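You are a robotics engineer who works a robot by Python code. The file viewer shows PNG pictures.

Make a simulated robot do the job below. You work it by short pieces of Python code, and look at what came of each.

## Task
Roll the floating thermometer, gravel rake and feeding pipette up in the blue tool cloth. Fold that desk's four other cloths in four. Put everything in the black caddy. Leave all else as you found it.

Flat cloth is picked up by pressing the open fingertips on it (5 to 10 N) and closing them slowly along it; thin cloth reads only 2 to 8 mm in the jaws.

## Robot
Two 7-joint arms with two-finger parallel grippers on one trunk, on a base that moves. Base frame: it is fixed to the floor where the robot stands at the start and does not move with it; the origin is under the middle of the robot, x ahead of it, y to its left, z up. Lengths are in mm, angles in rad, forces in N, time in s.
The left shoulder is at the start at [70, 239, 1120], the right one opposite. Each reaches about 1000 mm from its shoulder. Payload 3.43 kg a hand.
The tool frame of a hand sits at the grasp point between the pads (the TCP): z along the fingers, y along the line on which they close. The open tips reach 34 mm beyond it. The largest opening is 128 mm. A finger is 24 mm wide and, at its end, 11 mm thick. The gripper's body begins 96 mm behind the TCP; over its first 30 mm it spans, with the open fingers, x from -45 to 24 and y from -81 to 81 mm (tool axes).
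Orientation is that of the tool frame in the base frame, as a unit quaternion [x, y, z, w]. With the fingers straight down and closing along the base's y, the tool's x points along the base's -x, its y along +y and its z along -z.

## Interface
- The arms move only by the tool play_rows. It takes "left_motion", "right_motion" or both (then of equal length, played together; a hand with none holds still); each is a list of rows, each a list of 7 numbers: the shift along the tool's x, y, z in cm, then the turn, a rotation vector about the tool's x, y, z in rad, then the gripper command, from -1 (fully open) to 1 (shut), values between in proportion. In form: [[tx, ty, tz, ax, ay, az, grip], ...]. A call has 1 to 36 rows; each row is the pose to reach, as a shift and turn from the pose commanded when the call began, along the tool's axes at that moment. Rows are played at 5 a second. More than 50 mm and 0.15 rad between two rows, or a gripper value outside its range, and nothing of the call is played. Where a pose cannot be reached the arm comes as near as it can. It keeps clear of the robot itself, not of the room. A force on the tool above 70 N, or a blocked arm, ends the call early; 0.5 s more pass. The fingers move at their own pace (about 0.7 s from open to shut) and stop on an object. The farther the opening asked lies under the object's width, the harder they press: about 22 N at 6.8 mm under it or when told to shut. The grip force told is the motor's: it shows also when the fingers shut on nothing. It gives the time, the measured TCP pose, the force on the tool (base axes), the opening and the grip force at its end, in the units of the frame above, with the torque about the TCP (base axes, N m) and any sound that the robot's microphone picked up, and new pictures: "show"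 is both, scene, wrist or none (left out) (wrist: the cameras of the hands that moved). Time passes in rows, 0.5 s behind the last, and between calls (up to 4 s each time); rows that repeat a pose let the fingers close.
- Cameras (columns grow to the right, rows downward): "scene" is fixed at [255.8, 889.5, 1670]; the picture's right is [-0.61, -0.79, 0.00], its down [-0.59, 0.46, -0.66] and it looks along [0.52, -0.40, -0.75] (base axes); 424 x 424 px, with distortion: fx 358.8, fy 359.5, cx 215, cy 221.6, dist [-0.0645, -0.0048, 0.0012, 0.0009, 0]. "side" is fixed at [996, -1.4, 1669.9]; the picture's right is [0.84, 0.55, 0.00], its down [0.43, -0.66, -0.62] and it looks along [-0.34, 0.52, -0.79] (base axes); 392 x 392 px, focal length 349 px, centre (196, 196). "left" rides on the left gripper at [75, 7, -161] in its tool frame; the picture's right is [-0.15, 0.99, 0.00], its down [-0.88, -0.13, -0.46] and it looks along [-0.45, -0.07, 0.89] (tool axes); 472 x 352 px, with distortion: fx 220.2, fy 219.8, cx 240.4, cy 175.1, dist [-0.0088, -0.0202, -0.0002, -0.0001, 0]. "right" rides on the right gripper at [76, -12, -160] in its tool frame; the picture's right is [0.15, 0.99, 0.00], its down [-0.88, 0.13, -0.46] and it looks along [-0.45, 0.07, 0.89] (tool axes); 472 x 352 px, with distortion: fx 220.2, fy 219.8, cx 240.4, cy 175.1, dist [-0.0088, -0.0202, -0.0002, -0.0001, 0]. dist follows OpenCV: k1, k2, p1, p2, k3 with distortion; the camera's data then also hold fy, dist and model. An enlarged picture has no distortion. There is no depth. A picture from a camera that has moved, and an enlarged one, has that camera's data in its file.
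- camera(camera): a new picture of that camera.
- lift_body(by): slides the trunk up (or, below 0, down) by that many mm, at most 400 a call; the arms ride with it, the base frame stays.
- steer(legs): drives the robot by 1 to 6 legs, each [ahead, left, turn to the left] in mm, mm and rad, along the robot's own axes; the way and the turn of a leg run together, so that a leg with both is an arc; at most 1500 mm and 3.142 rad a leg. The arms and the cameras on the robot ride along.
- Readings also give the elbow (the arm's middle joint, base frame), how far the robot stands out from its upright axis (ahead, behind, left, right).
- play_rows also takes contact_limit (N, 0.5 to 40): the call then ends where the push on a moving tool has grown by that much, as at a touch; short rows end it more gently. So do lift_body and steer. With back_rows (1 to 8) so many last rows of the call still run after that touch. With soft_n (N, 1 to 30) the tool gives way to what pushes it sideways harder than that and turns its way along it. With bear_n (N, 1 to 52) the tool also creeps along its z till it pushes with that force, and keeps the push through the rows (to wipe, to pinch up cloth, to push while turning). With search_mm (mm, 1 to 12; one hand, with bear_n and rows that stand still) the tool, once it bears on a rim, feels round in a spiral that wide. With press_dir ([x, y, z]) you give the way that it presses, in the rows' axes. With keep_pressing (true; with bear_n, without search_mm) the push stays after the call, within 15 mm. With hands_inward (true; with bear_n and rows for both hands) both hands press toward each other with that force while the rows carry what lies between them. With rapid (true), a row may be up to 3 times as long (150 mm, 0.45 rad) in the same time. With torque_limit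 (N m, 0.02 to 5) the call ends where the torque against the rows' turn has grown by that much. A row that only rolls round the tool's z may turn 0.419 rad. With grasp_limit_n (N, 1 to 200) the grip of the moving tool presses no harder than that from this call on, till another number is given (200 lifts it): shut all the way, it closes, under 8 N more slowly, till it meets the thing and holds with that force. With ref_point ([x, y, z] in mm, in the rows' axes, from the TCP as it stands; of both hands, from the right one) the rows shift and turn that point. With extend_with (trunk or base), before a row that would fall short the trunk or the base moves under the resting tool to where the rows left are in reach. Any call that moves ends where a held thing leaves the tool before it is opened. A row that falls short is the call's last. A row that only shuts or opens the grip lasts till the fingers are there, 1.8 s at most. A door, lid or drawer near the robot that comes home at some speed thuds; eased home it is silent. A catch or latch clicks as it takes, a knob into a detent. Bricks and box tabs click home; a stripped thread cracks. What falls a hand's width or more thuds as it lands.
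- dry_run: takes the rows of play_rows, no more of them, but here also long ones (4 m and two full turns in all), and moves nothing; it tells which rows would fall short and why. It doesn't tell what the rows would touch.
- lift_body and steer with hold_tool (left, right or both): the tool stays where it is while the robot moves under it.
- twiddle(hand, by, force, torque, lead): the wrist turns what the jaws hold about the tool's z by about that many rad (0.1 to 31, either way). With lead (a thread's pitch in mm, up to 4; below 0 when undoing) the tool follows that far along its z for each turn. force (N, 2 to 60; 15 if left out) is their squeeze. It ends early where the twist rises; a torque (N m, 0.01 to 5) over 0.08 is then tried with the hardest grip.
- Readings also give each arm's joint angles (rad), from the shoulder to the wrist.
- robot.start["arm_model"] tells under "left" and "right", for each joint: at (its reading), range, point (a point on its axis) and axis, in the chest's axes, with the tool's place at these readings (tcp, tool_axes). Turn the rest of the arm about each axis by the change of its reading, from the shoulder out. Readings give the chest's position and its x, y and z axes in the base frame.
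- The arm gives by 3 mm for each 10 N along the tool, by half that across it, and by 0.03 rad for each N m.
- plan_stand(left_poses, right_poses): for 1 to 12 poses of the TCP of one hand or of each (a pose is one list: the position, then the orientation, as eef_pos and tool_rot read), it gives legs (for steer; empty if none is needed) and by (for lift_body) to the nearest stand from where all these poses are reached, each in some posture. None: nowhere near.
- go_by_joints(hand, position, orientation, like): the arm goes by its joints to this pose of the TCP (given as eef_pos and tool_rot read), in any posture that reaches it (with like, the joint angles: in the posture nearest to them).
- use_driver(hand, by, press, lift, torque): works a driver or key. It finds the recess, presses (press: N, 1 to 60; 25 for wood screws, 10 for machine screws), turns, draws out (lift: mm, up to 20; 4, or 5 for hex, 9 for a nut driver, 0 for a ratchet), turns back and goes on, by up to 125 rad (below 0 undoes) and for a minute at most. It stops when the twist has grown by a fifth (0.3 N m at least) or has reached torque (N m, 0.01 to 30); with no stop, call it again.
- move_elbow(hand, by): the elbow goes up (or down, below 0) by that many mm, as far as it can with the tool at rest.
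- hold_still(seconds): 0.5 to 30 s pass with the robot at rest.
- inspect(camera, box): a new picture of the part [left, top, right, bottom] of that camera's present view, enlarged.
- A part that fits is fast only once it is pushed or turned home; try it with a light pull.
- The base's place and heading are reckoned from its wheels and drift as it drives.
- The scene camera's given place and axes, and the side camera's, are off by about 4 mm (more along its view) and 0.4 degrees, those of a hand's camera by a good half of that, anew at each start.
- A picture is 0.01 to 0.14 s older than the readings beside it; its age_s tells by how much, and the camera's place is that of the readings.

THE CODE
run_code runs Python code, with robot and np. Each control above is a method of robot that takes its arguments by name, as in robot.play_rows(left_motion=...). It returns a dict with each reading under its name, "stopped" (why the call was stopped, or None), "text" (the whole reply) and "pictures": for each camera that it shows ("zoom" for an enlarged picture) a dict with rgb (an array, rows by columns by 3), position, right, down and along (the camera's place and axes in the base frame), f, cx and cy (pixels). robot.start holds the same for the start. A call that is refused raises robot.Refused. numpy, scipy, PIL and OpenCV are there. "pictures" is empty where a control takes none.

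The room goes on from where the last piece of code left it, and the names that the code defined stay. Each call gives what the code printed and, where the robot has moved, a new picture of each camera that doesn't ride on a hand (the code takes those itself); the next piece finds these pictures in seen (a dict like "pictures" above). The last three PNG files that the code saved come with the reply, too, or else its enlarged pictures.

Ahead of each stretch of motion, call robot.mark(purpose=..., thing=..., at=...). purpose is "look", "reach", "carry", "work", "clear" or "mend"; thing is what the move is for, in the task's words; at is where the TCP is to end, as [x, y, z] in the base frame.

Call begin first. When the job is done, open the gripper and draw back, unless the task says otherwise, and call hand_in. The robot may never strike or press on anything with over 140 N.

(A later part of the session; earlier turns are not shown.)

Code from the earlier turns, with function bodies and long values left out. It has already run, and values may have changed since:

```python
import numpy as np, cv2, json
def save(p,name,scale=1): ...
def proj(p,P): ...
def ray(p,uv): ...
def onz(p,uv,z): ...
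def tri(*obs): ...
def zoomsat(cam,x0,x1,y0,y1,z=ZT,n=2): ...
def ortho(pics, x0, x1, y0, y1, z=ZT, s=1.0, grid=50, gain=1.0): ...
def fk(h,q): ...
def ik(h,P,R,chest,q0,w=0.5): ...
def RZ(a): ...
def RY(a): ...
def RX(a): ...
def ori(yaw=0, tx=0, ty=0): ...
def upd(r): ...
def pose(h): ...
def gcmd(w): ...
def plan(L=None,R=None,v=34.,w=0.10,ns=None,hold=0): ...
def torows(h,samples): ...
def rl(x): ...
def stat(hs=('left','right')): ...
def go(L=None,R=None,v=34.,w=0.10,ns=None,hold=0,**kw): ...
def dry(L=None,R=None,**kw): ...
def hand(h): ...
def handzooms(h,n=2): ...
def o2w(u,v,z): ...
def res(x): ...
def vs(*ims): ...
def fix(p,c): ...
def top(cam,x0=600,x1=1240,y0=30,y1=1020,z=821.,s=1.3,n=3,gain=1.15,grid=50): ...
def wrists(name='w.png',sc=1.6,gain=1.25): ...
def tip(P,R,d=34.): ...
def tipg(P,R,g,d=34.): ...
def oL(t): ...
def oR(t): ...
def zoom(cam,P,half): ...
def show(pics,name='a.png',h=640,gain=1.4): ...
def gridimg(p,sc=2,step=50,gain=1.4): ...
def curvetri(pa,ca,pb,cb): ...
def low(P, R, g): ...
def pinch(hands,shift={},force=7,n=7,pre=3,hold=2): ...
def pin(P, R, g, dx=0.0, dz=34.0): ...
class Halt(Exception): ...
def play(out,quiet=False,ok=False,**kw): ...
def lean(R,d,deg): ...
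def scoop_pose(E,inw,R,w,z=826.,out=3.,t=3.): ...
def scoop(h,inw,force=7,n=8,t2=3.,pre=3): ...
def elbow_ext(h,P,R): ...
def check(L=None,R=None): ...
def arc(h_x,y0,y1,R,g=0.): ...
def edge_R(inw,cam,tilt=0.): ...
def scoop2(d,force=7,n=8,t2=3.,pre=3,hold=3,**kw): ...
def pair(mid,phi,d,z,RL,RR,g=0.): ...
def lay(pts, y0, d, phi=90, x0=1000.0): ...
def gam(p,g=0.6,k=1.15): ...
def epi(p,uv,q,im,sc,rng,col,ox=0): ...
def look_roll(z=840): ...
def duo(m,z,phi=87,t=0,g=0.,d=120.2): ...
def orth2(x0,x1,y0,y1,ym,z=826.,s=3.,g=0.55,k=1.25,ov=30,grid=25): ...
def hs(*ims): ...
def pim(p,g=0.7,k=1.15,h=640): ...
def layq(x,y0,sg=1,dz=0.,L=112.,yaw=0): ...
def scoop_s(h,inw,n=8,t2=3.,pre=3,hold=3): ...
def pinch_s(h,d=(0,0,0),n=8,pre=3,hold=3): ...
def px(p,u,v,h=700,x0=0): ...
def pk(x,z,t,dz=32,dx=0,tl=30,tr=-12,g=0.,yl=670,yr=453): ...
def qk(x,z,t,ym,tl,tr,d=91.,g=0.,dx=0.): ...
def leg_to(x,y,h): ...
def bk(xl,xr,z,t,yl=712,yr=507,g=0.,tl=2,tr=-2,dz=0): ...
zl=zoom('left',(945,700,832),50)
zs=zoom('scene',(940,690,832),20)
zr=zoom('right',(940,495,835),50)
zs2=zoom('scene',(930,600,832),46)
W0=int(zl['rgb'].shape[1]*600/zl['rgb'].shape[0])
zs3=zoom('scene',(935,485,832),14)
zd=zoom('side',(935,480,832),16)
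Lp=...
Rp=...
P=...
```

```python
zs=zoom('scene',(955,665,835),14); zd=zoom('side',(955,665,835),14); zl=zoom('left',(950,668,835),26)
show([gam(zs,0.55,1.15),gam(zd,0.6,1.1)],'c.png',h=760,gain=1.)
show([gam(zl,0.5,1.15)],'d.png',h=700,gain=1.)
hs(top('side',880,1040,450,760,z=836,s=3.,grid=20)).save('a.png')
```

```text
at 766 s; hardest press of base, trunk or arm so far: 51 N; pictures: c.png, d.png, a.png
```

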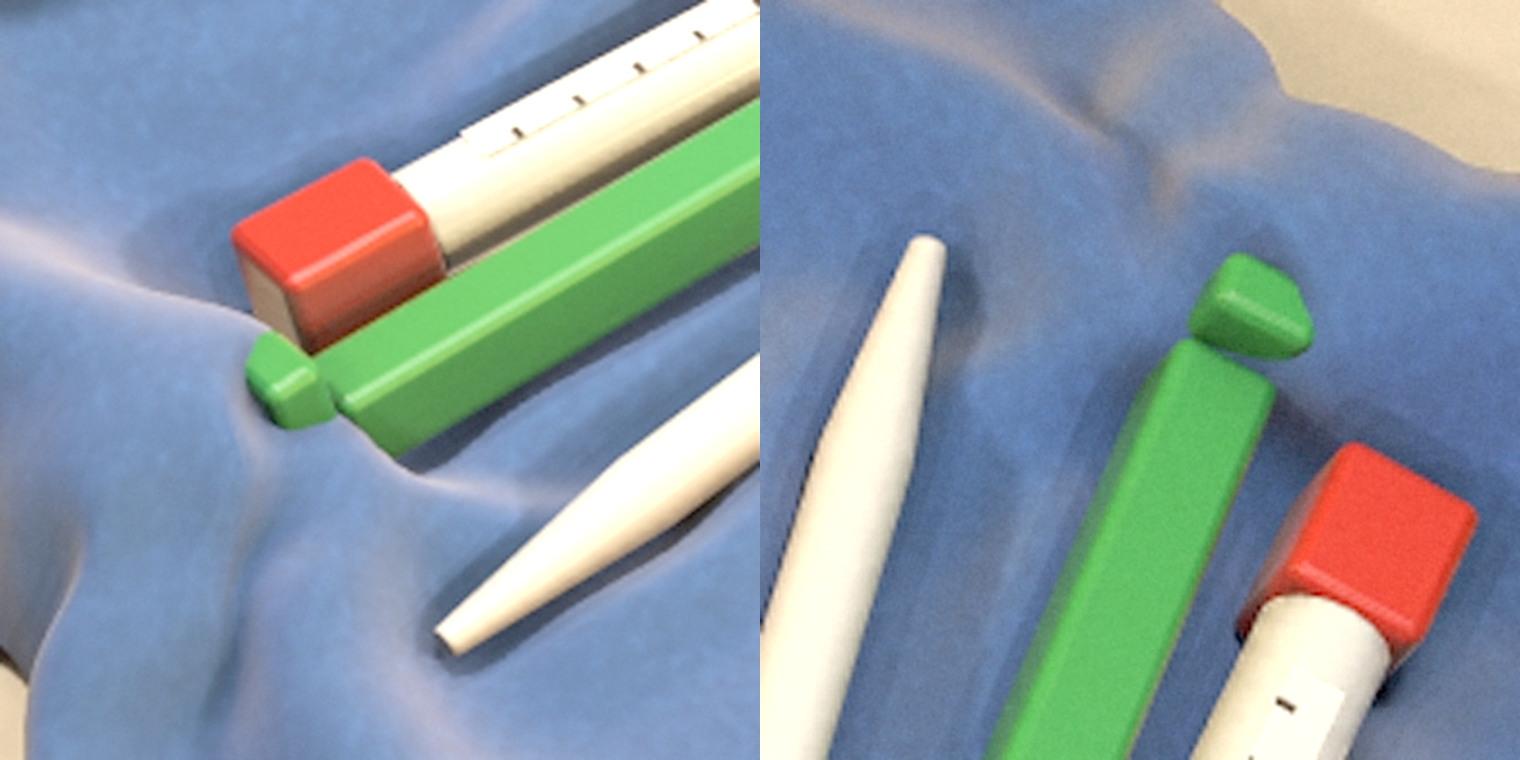

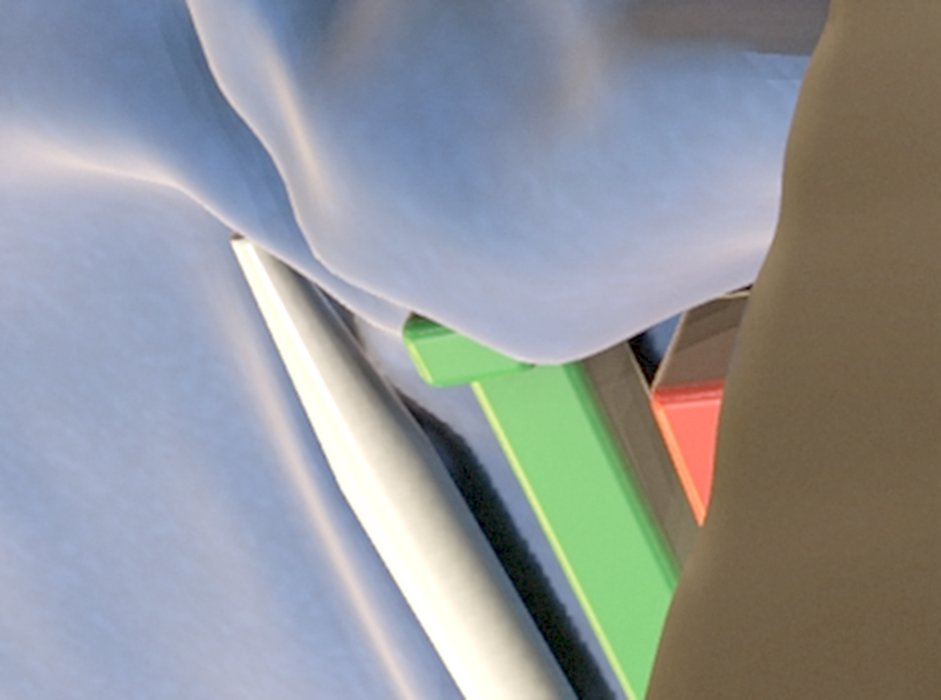

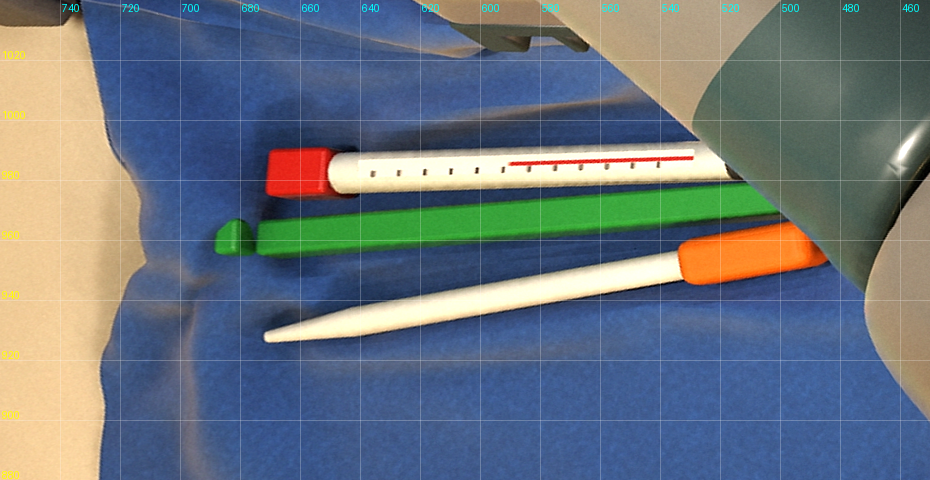

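```python
def T2(a,b): return tri((zs,px(zs,*a,760)),(zd,px(zd,b[0]-760,b[1],760)))
print('handle end near',T2((348,403),(1187,342))); print('handle end far',T2((315,360),(1270,384)))
print('knob',T2((283,385),(1238,256)),T2((312,375),(1222,295)))
print('cap near-left',T2((293,287),(1355,447))); print('cap far-left',T2((235,235),(1474,516))); print('cap near-right',T2((420,208),(1297,568)))
print('pip tip',T2((447,640),(928,243)))
print('hand: handle near',tri((zl,px(zl,470,385,700)),(zd,px(zd,1187-760,342,760))),'cap',tri((zl,px(zl,655,398,700)),(zd,px(zd,1355-760,447,760))),'tip',tri((zl,px(zl,240,240,700)),(zd,px(zd,928-760,243,760))))
```

```text
handle end near (array([956.108, 671.682, 838.575]), [0.4, 0.4])
handle end far (array([965.307, 671.521, 837.878]), [0.7, 0.7])
knob (array([956.676, 678.569, 846.567]), [0.6, 0.6]) (array([957.246, 674.555, 844.72 ]), [0.3, 0.3])
cap near-left (array([976.05 , 668.208, 838.672]), [0.6, 0.6])
cap far-left (array([989.848, 668.925, 835.904]), [0.5, 0.5])
cap near-right (array([976.907, 650.171, 839.17 ]), [0.2, 0.2])
pip tip (array([926.701, 677.339, 827.79 ]), [0.6, 0.6])
hand: handle near (array([955.16 , 670.438, 841.881]), [1.6, 1.6]) cap (array([974.445, 668.692, 840.517]), [2.3, 2.3]) tip (array([925.507, 677.766, 829.934]), [2.1, 2.1])
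at 766 s; hardest press of base, trunk or arm so far: 51 N; pictures: none, as the robot has not moved
```

```python
P=[bk(1046,1050,838,24,yl=736,yr=475,tl=6,tr=-6),bk(1047,1052,838,24,yl=736,yr=475,tl=6,tr=-6,g=22),bk(1066,1074,842,18,yl=738,yr=476,tl=6,tr=-6,g=22),bk(1056,1058,885,10,yl=734,yr=490,tl=10,tr=-6,g=26)]
Lp=[a for a,b in P]+[tipg((958,698,868),ori(-90,0,20),58)]; Rp=[b for a,b in P]+[tipg((962,620,874),ori(94,0,-8),17)]
check(Lp[-1:],Rp[-1:]); r=dry(Lp,Rp,ns=[2,3,2,2,0])
if 'every row' in r['text']:
    go(Lp[:4],Rp[:4],ns=[2,3,2,2],quiet=True)
    robot.mark(purpose='mend',thing='gravel rake, head through the cloth',at=[962,625,863])
    go(Lp[4:],Rp[4:],v=26)
    orth2(900,1080,560,770,660,z=836,s=4.,g=0.5,k=1.2,ov=40,grid=10).save('b.png')
    show([gam(zoom('left',(958,690,832),70),0.5,1.2),gam(zoom('right',(962,625,835),60),0.5,1.2)],'c.png',h=600,gain=1.)
```

```text
left [958. 710. 900.] 533 [ 766. 1028. 1267.]
right [962. 615. 908.] 610 [ 907.  251. 1182.]
dry 14 every row is in reach
left pos [957.3 709.5 899.7] z [ 0.   -0.34 -0.94] F [-0.3, -0.4, -2.0] gap 58.3 gF 0.1 elb [756.0, 1030.0, 1257.0] q [ 0.92  0.88 -1.56  1.81  1.26 -0.93 -0.71]
right pos [961.9 615.8 908.2] z [-0.    0.14 -0.99] F [0.3, 0.5, -1.1] gap 16.7 gF 0.0 elb [877.0, 253.0, 1147.0] q [ 0.82  0.06 -1.37  1.51  0.83 -1.49 -0.24]
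at 772 s; hardest press of base, trunk or arm so far: 51 N; pictures: scene, side, b.png, c.png
```

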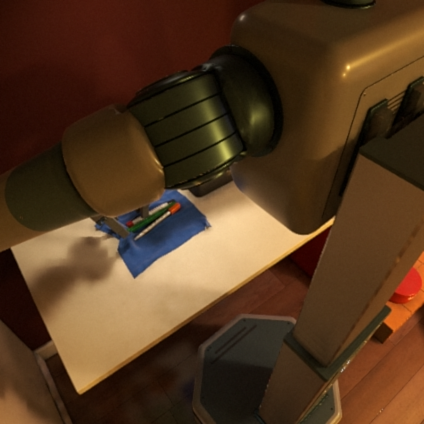

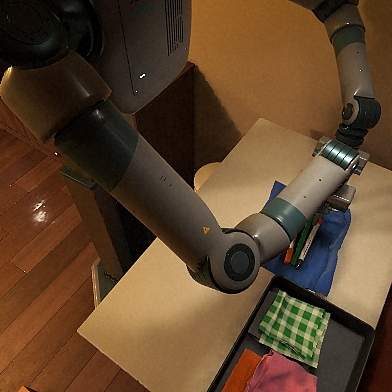

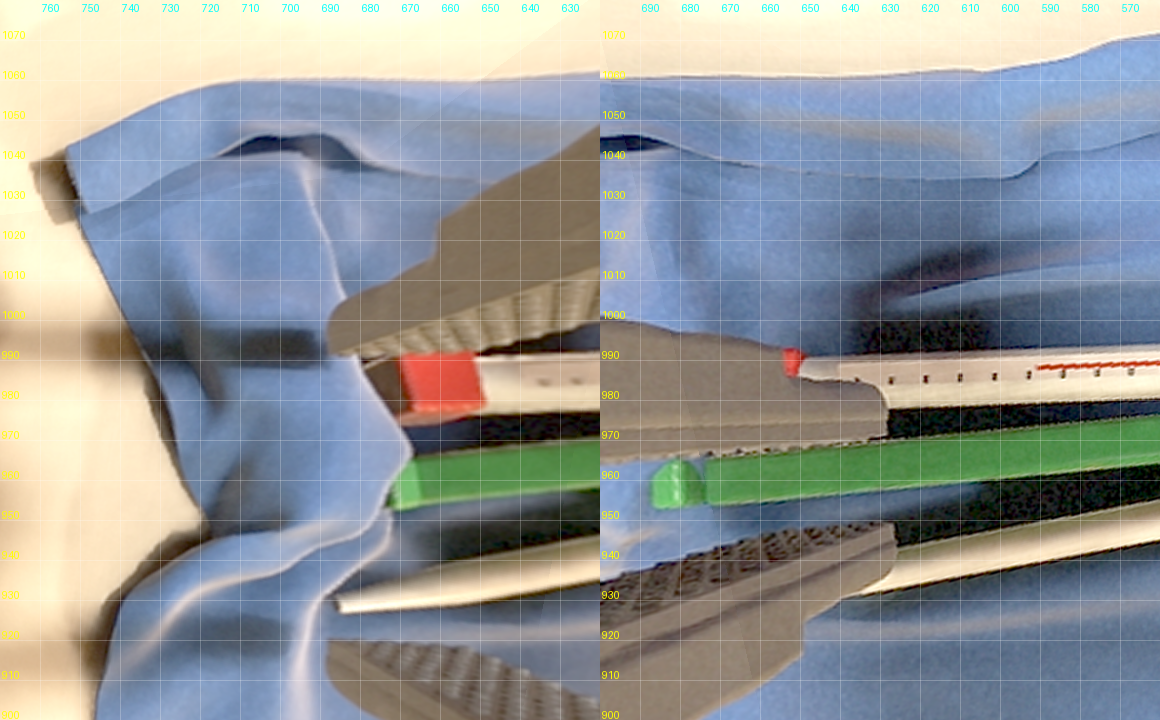

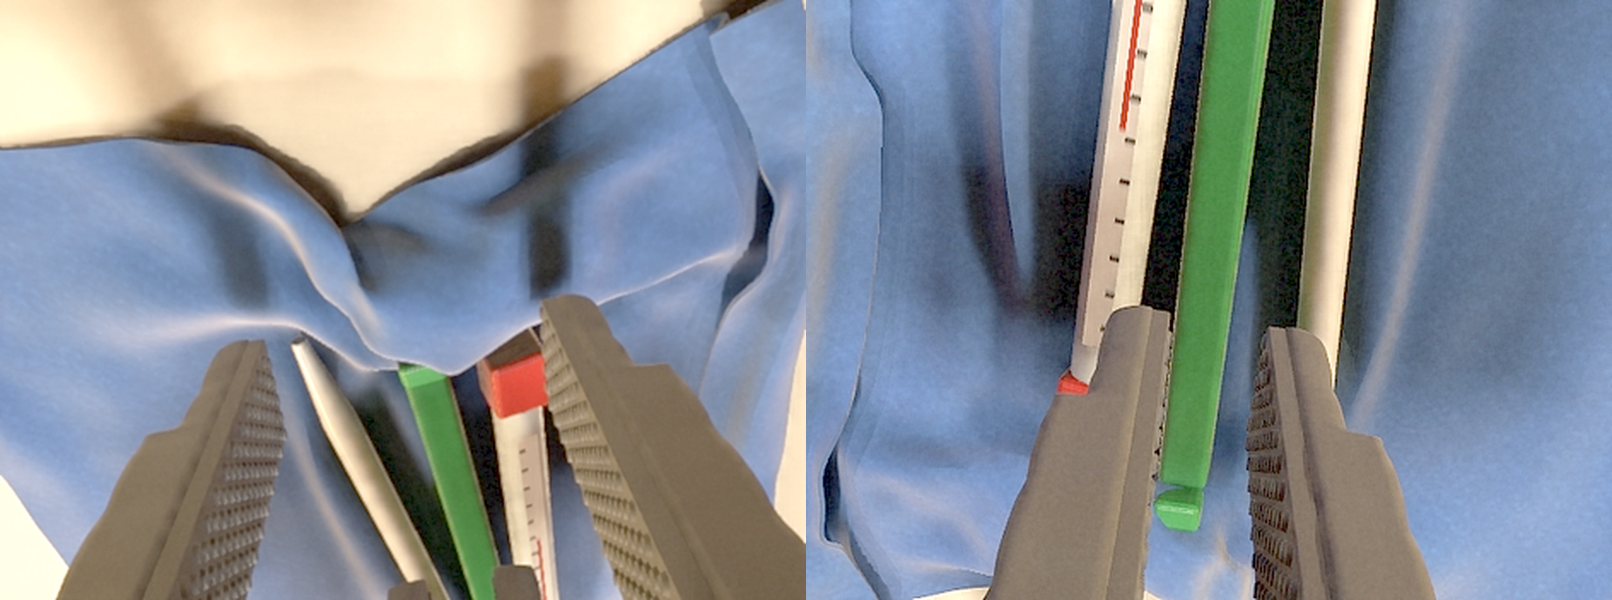

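```python
RL=ori(-90,0,20); RR=ori(96,0,-8)
r=go([tipg((958,702,846),RL,58),tipg((958,703,831),RL,58)],[tipg((963.2,627,848),RR,15),tipg((963.2,627,830),RR,15)],ns=[2,3],contact_limit=7)
p,R=pose('left')
play({'left':[(p,R,58.)]*4},bear_n=10,keep_pressing=True,press_dir=[round(float(a),4) for a in R.T@np.array([0,0,-1.])])
p,R=pose('right')
play({'right':[(p,R,8.),(p,R,0.),(p,R,0.)]})
stat(['left'])
show([gam(zoom('left',(958,690,832),70),0.5,1.2),gam(zoom('right',(962,625,835),60),0.5,1.2)],'c.png',h=600,gain=1.)
```

```text
> stopped in row 5 (right hand): the force on the tool changed by as much as was asked; the commanded pose now lies on the row's line, as far along as the tool got
left pos [958.7 714.5 866.6] z [-0.01 -0.34 -0.94] F [-0.4, 0.2, 0.0] gap 58.3 gF 0.0 elb [756.0, 1021.0, 1242.0] q [ 0.88  0.85 -1.56  1.73  1.27 -0.89 -0.76]
right pos [963.2 622.9 870.1] z [ 0.    0.14 -0.99] F [-0.1, 0.4, 1.3] gap 14.6 gF 0.2 elb [867.0, 265.0, 1137.0] q [ 0.79  0.03 -1.4   1.4   0.8  -1.41 -0.31]
left pos [958.3 713.9 857. ] z [ 0.   -0.34 -0.94] F [-1.7, 0.4, 10.7] gap 58.0 gF 0.0 elb [755.0, 1017.0, 1236.0] q [ 0.87  0.84 -1.56  1.7   1.27 -0.87 -0.78]
right pos [963.3 621.1 870.3] z [-0.    0.14 -0.99] F [-0.6, 0.0, -0.1] gap 10.8 gF 19.9 elb [868.0, 264.0, 1138.0] q [ 0.79  0.03 -1.4   1.4   0.81 -1.41 -0.33]
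left pos [958.4 713.9 857. ] z [ 0.   -0.35 -0.94] F [-1.8, 0.3, 10.5] gap 58.0 gF 0.0 elb [755.0, 1018.0, 1236.0] q [ 0.87  0.84 -1.56  1.7   1.27 -0.87 -0.78]
at 777 s; hardest press of base, trunk or arm so far: 51 N; pictures: scene, side, c.png
```

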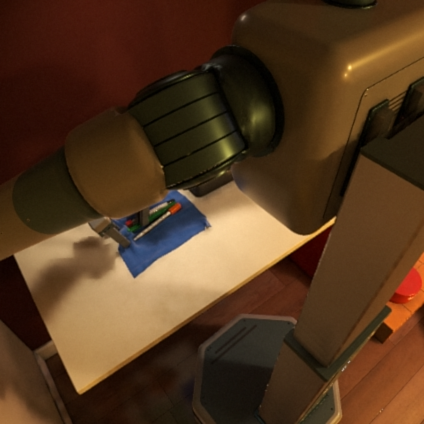

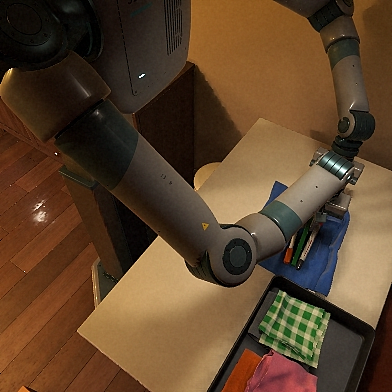

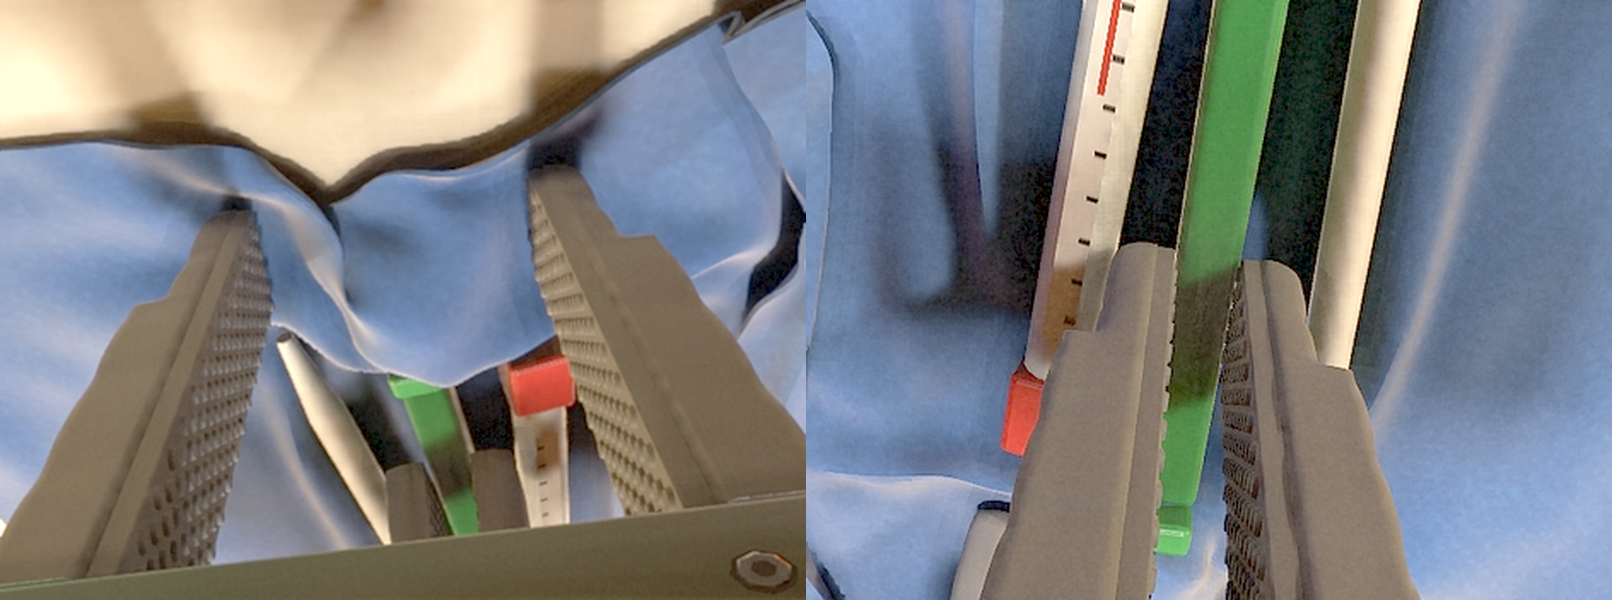

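```python
r=go(None,[tipg((963.2,627,836.5),RR,14.5),tipg((963.2,627,828.5),RR,14.5)],ns=[2,3],contact_limit=8)
p,R=pose('right'); print('tips',p+34*R[:,2])
if p[2]<866:
    play({'right':[(p,R,8.),(p,R,0.),(p,R,0.)]})
stat(['left'])
show([gam(zoom('left',(958,690,832),70),0.5,1.2),gam(zoom('right',(962,625,835),60),0.5,1.2)],'c.png',h=600,gain=1.)
```

```text
right pos [962.8 622.2 861.6] z [ 0.    0.14 -0.99] F [0.1, -0.1, 0.7] gap 13.9 gF 0.2 elb [864.0, 266.0, 1135.0] q [ 0.78  0.03 -1.4   1.38  0.8  -1.39 -0.33]
tips [962.846 627.004 827.941]
right pos [962.7 622.3 861.7] z [ 0.    0.14 -0.99] F [0.0, 0.1, 0.1] gap 10.8 gF 22.3 elb [864.0, 266.0, 1135.0] q [ 0.78  0.03 -1.4   1.38  0.8  -1.39 -0.33]
left pos [958.4 713.9 857. ] z [ 0.   -0.35 -0.94] F [-1.5, -0.1, 10.4] gap 58.0 gF 0.0 elb [755.0, 1018.0, 1236.0] q [ 0.87  0.84 -1.56  1.7   1.27 -0.87 -0.78]
at 780 s; hardest press of base, trunk or arm so far: 51 N; pictures: scene, side, c.png
```

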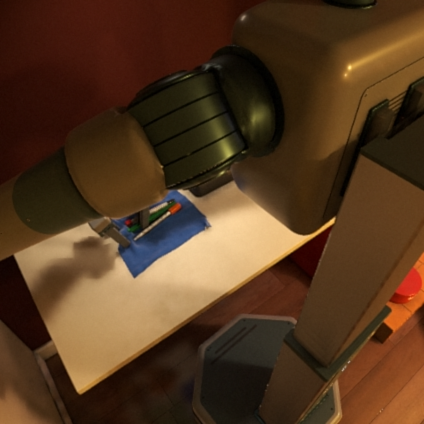

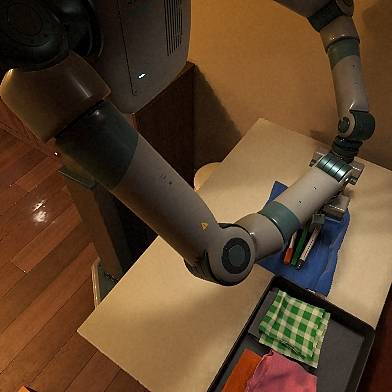

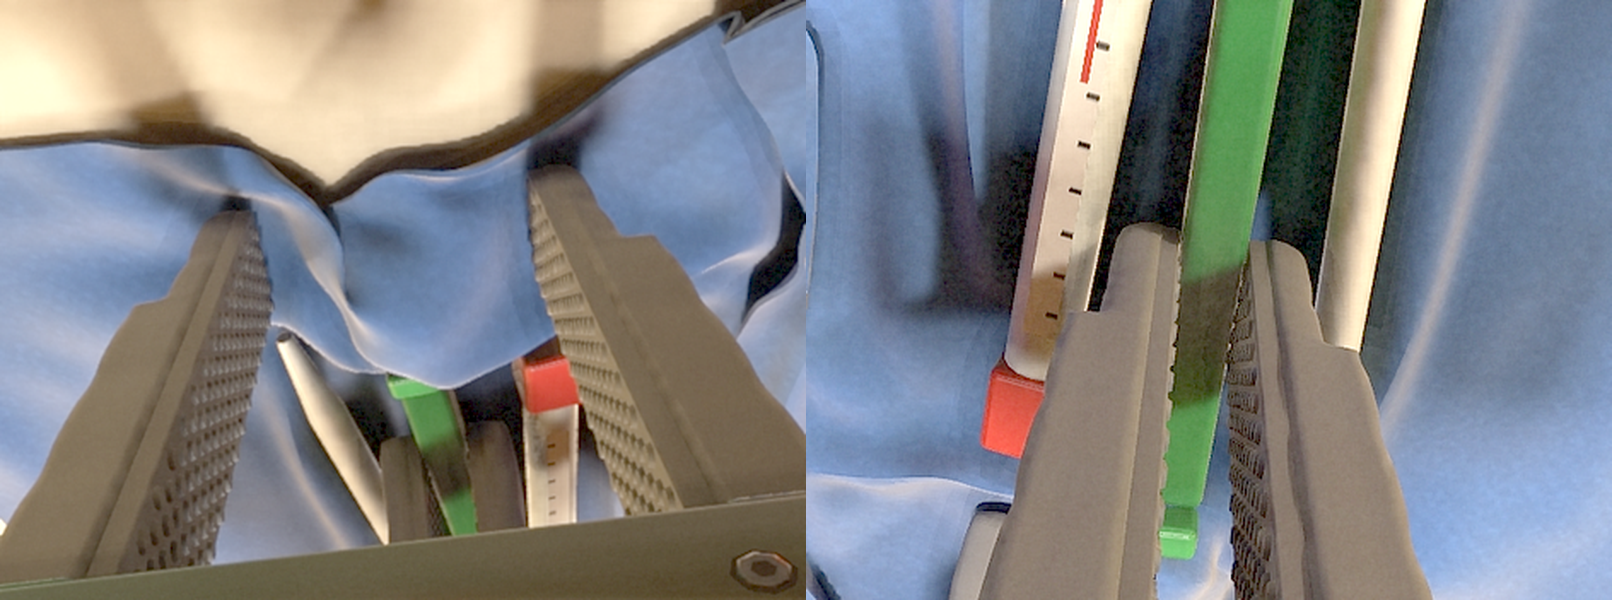

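```python
r=go(None,[tipg((964.8,612,840),RR,0),tipg((967,592,854),RR,0)],v=6,contact_limit=14)
stat(['left'])
show([gam(zoom('left',(958,680,835),70),0.5,1.2),gam(zoom('right',(962,625,840),70),0.5,1.2)],'c.png',h=600,gain=1.)
show([gam(zoom('scene',(960,660,840),20),0.55,1.15)],'d.png',h=700,gain=1.)
```

```text
right pos [966.4 589.8 886.5] z [ 0.    0.14 -0.99] F [0.2, 8.3, -6.4] gap 11.2 gF 21.8 elb [871.0, 229.0, 1140.0] q [ 0.79  0.12 -1.38  1.51  0.82 -1.44 -0.3 ]
left pos [959.4 710.8 857.2] z [-0.   -0.35 -0.93] F [-0.1, -5.5, 10.9] gap 57.7 gF 0.0 elb [756.0, 1017.0, 1235.0] q [ 0.87  0.84 -1.56  1.7   1.28 -0.87 -0.79]
at 783 s; hardest press of base, trunk or arm so far: 51 N; pictures: scene, side, c.png, d.png
```

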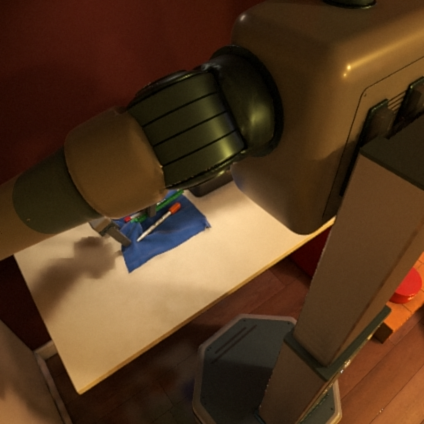

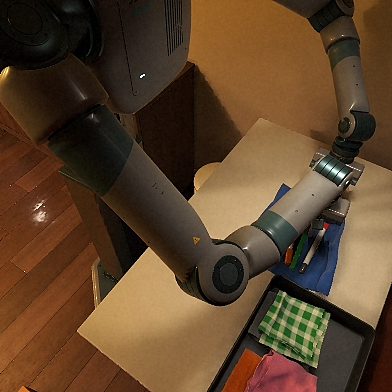

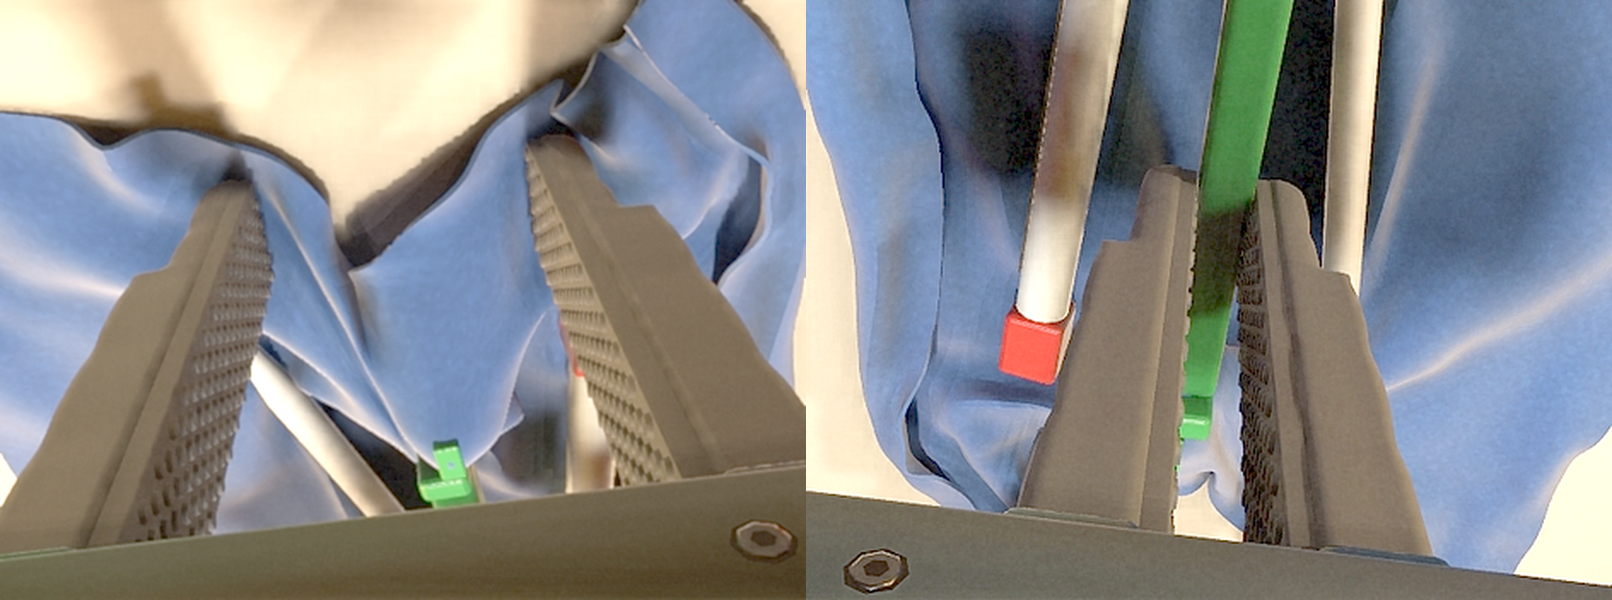

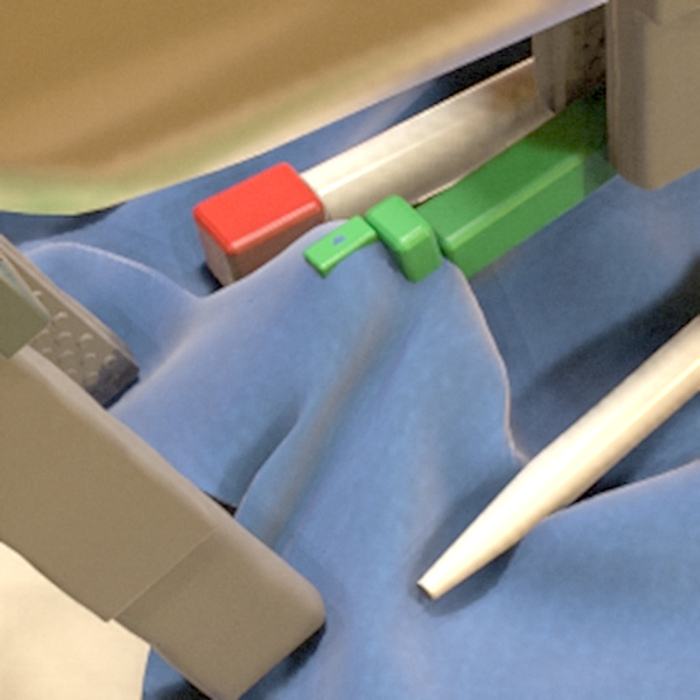

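```python
zs=zoom('scene',(962,650,850),10); zd=zoom('side',(962,650,850),12); zl=zoom('left',(962,655,848),26)
show([gam(zs,0.55,1.15),gam(zl,0.5,1.15)],'c.png',h=700,gain=1.)
show([gam(zd,0.5,1.15),gam(zoom('scene',(965,600,840),40),0.55,1.15)],'d.png',h=700,gain=1.)
```

```text
at 783 s; hardest press of base, trunk or arm so far: 51 N; pictures: c.png, d.png
```

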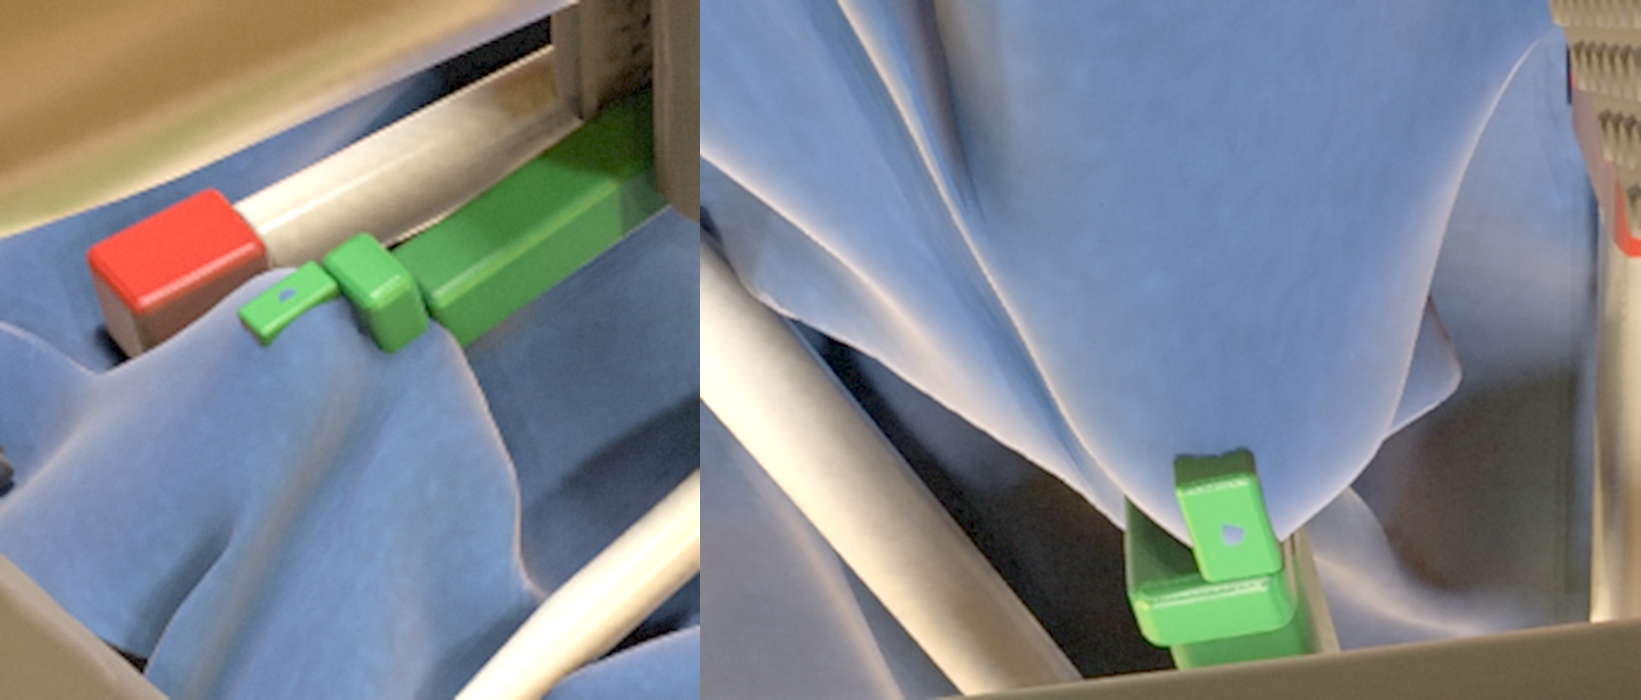

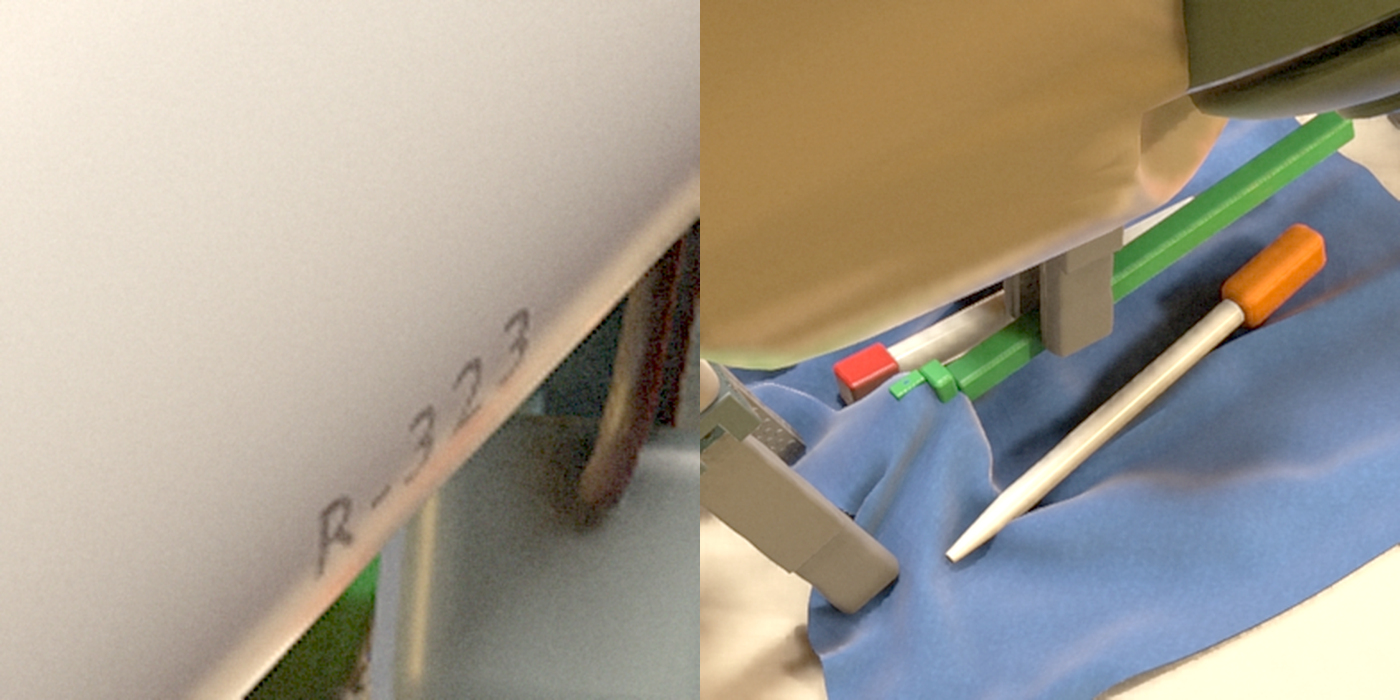

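```python
p,R=pose('left')
play({'left':[(p,R,58.)]*3},bear_n=24,keep_pressing=True,press_dir=[round(float(a),4) for a in R.T@np.array([0,0,-1.])])
r=go(None,[tipg((967,592,866),RR,0),tipg((968,584,874),RR,0)],v=5,contact_limit=13)
stat(['left'])
show([gam(zoom('scene',(962,645,855),14),0.55,1.15),gam(zoom('left',(958,680,840),60),0.5,1.2)],'c.png',h=700,gain=1.)
```

```text
left pos [959.6 710.7 857.1] z [ 0.   -0.36 -0.93] F [-1.6, -4.8, 23.0] gap 57.7 gF 0.1 elb [756.0, 1016.0, 1235.0] q [ 0.86  0.84 -1.56  1.69  1.28 -0.87 -0.8 ]
right pos [967.9 580.  907.6] z [-0.    0.15 -0.99] F [-1.5, 7.0, -4.3] gap 10.8 gF 22.0 elb [877.0, 218.0, 1147.0] q [ 0.81  0.14 -1.36  1.57  0.85 -1.48 -0.3 ]
left pos [961.3 707.7 857. ] z [ 0.   -0.37 -0.93] F [1.5, -9.8, 22.4] gap 57.4 gF 0.1 elb [756.0, 1015.0, 1234.0] q [ 0.86  0.83 -1.55  1.69  1.29 -0.86 -0.8 ]
at 786 s; hardest press of base, trunk or arm so far: 51 N; pictures: scene, side, c.png
```

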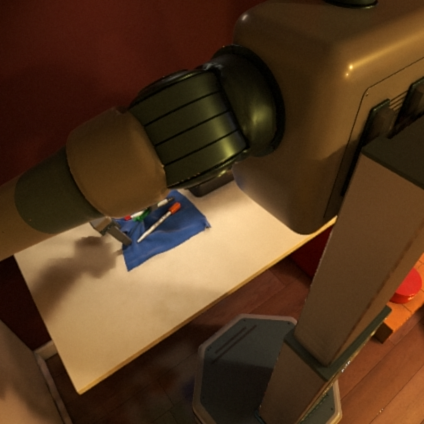

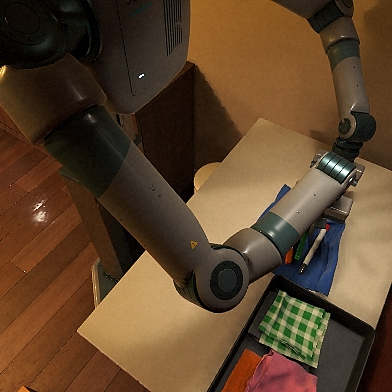

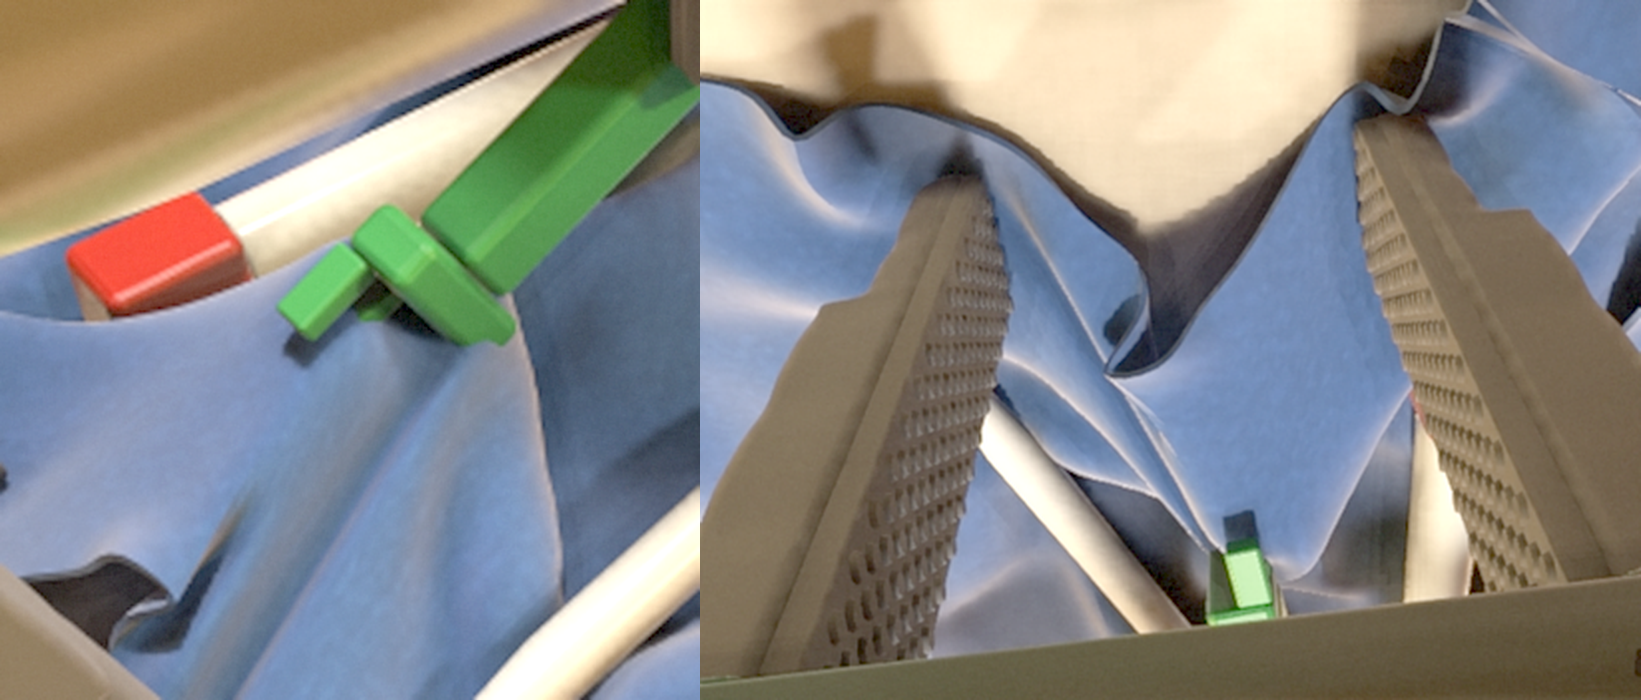

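```python
r=go(None,[tipg((968,580,884),RR,0),tipg((969,572,892),RR,0)],v=5,contact_limit=13)
stat(['left'])
show([gam(zoom('scene',(962,640,860),16),0.55,1.15),gam(zoom('left',(958,680,840),70),0.5,1.2)],'c.png',h=700,gain=1.)
show([gam(zoom('scene',(965,590,850),42),0.55,1.15),gam(zoom('side',(965,590,850),52),0.55,1.15)],'d.png',h=700,gain=1.)
```

```text
right pos [967.9 569.6 923.8] z [-0.    0.14 -0.99] F [-2.4, 13.1, -9.1] gap 10.8 gF 22.0 elb [881.0, 207.0, 1152.0] q [ 0.83  0.17 -1.35  1.62  0.87 -1.51 -0.28]
left pos [961.8 707.7 857. ] z [ 0.   -0.37 -0.93] F [1.6, -11.1, 23.1] gap 57.4 gF 0.0 elb [756.0, 1015.0, 1234.0] q [ 0.86  0.83 -1.55  1.69  1.29 -0.86 -0.8 ]
at 790 s; hardest press of base, trunk or arm so far: 51 N; pictures: scene, side, c.png, d.png
```

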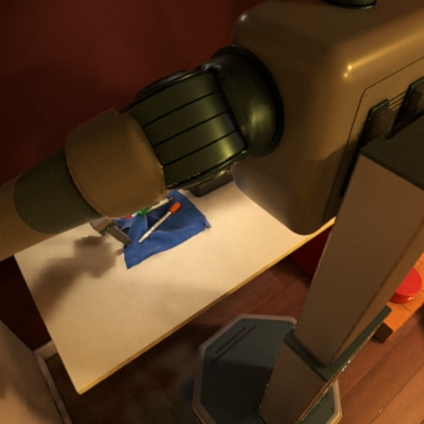

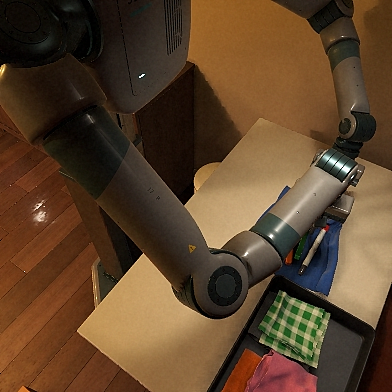

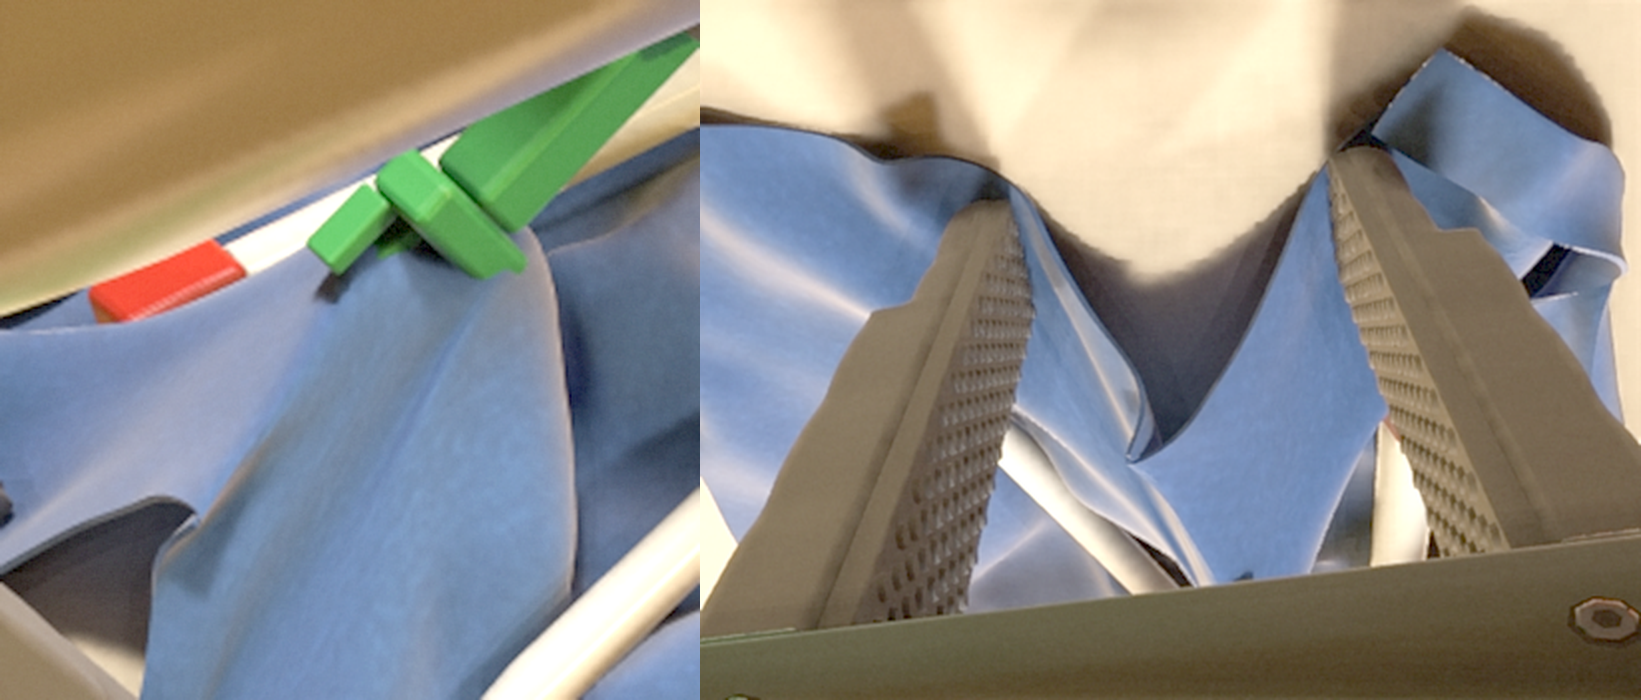

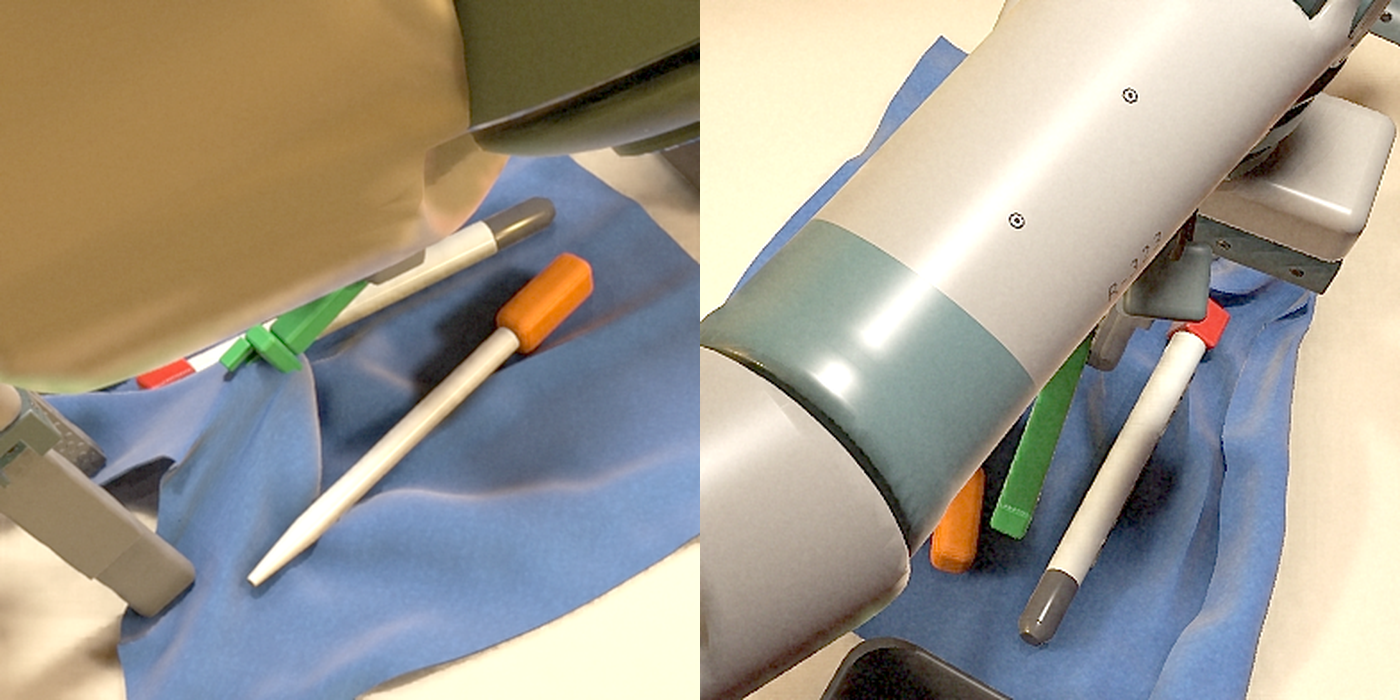

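```python
zs=zoom('scene',(962,640,860),16); zd=zoom('side',(965,590,850),52); zr=zoom('right',(965,600,880),80)
print(tri((zd,px(zd,1010-700,520,700)),(zd,px(zd,1011-700,521,700)))[0] if 0 else '')
p,R=pose('right'); print('tips',p+34*R[:,2])
print('crossbar top on x=964:',(lambda d:zs['position']+d*(964-zs['position'][0])/d[0])(ray(zs,px(zs,415,185,700))))
print('neck:',(lambda d:zs['position']+d*(960-zs['position'][0])/d[0])(ray(zs,px(zs,490,210,700))))
print('handle far:',(lambda d:zs['position']+d*(962-zs['position'][0])/d[0])(ray(zs,px(zs,680,50,700))))
Rp=[tipg((967,586,884),ori(96,0,-10),0),tipg((966,598,882),ori(96,0,-26),0),tipg((965,613,886),ori(96,0,-44),0)]
check(None,Rp); r=dry(None,Rp,v=8,w=0.06)
```

```text
tips [967.835 574.497 890.155]
crossbar top on x=964: [964.    626.733 883.846]
neck: [960.    618.488 876.702]
handle far: [962.    585.416 885.799]
right [967. 580. 917.] 586 [ 911.  208. 1189.]
right [966. 583. 913.] 570 [ 896.  153. 1179.]
right [965. 589. 910.] 574 [ 871.  111. 1163.]
dry 13 every row is in reach
at 795 s; hardest press of base, trunk or arm so far: 51 N; pictures: scene, side, 2046_zoom.png, 2047_zoom.png, 2049_zoom.png
```

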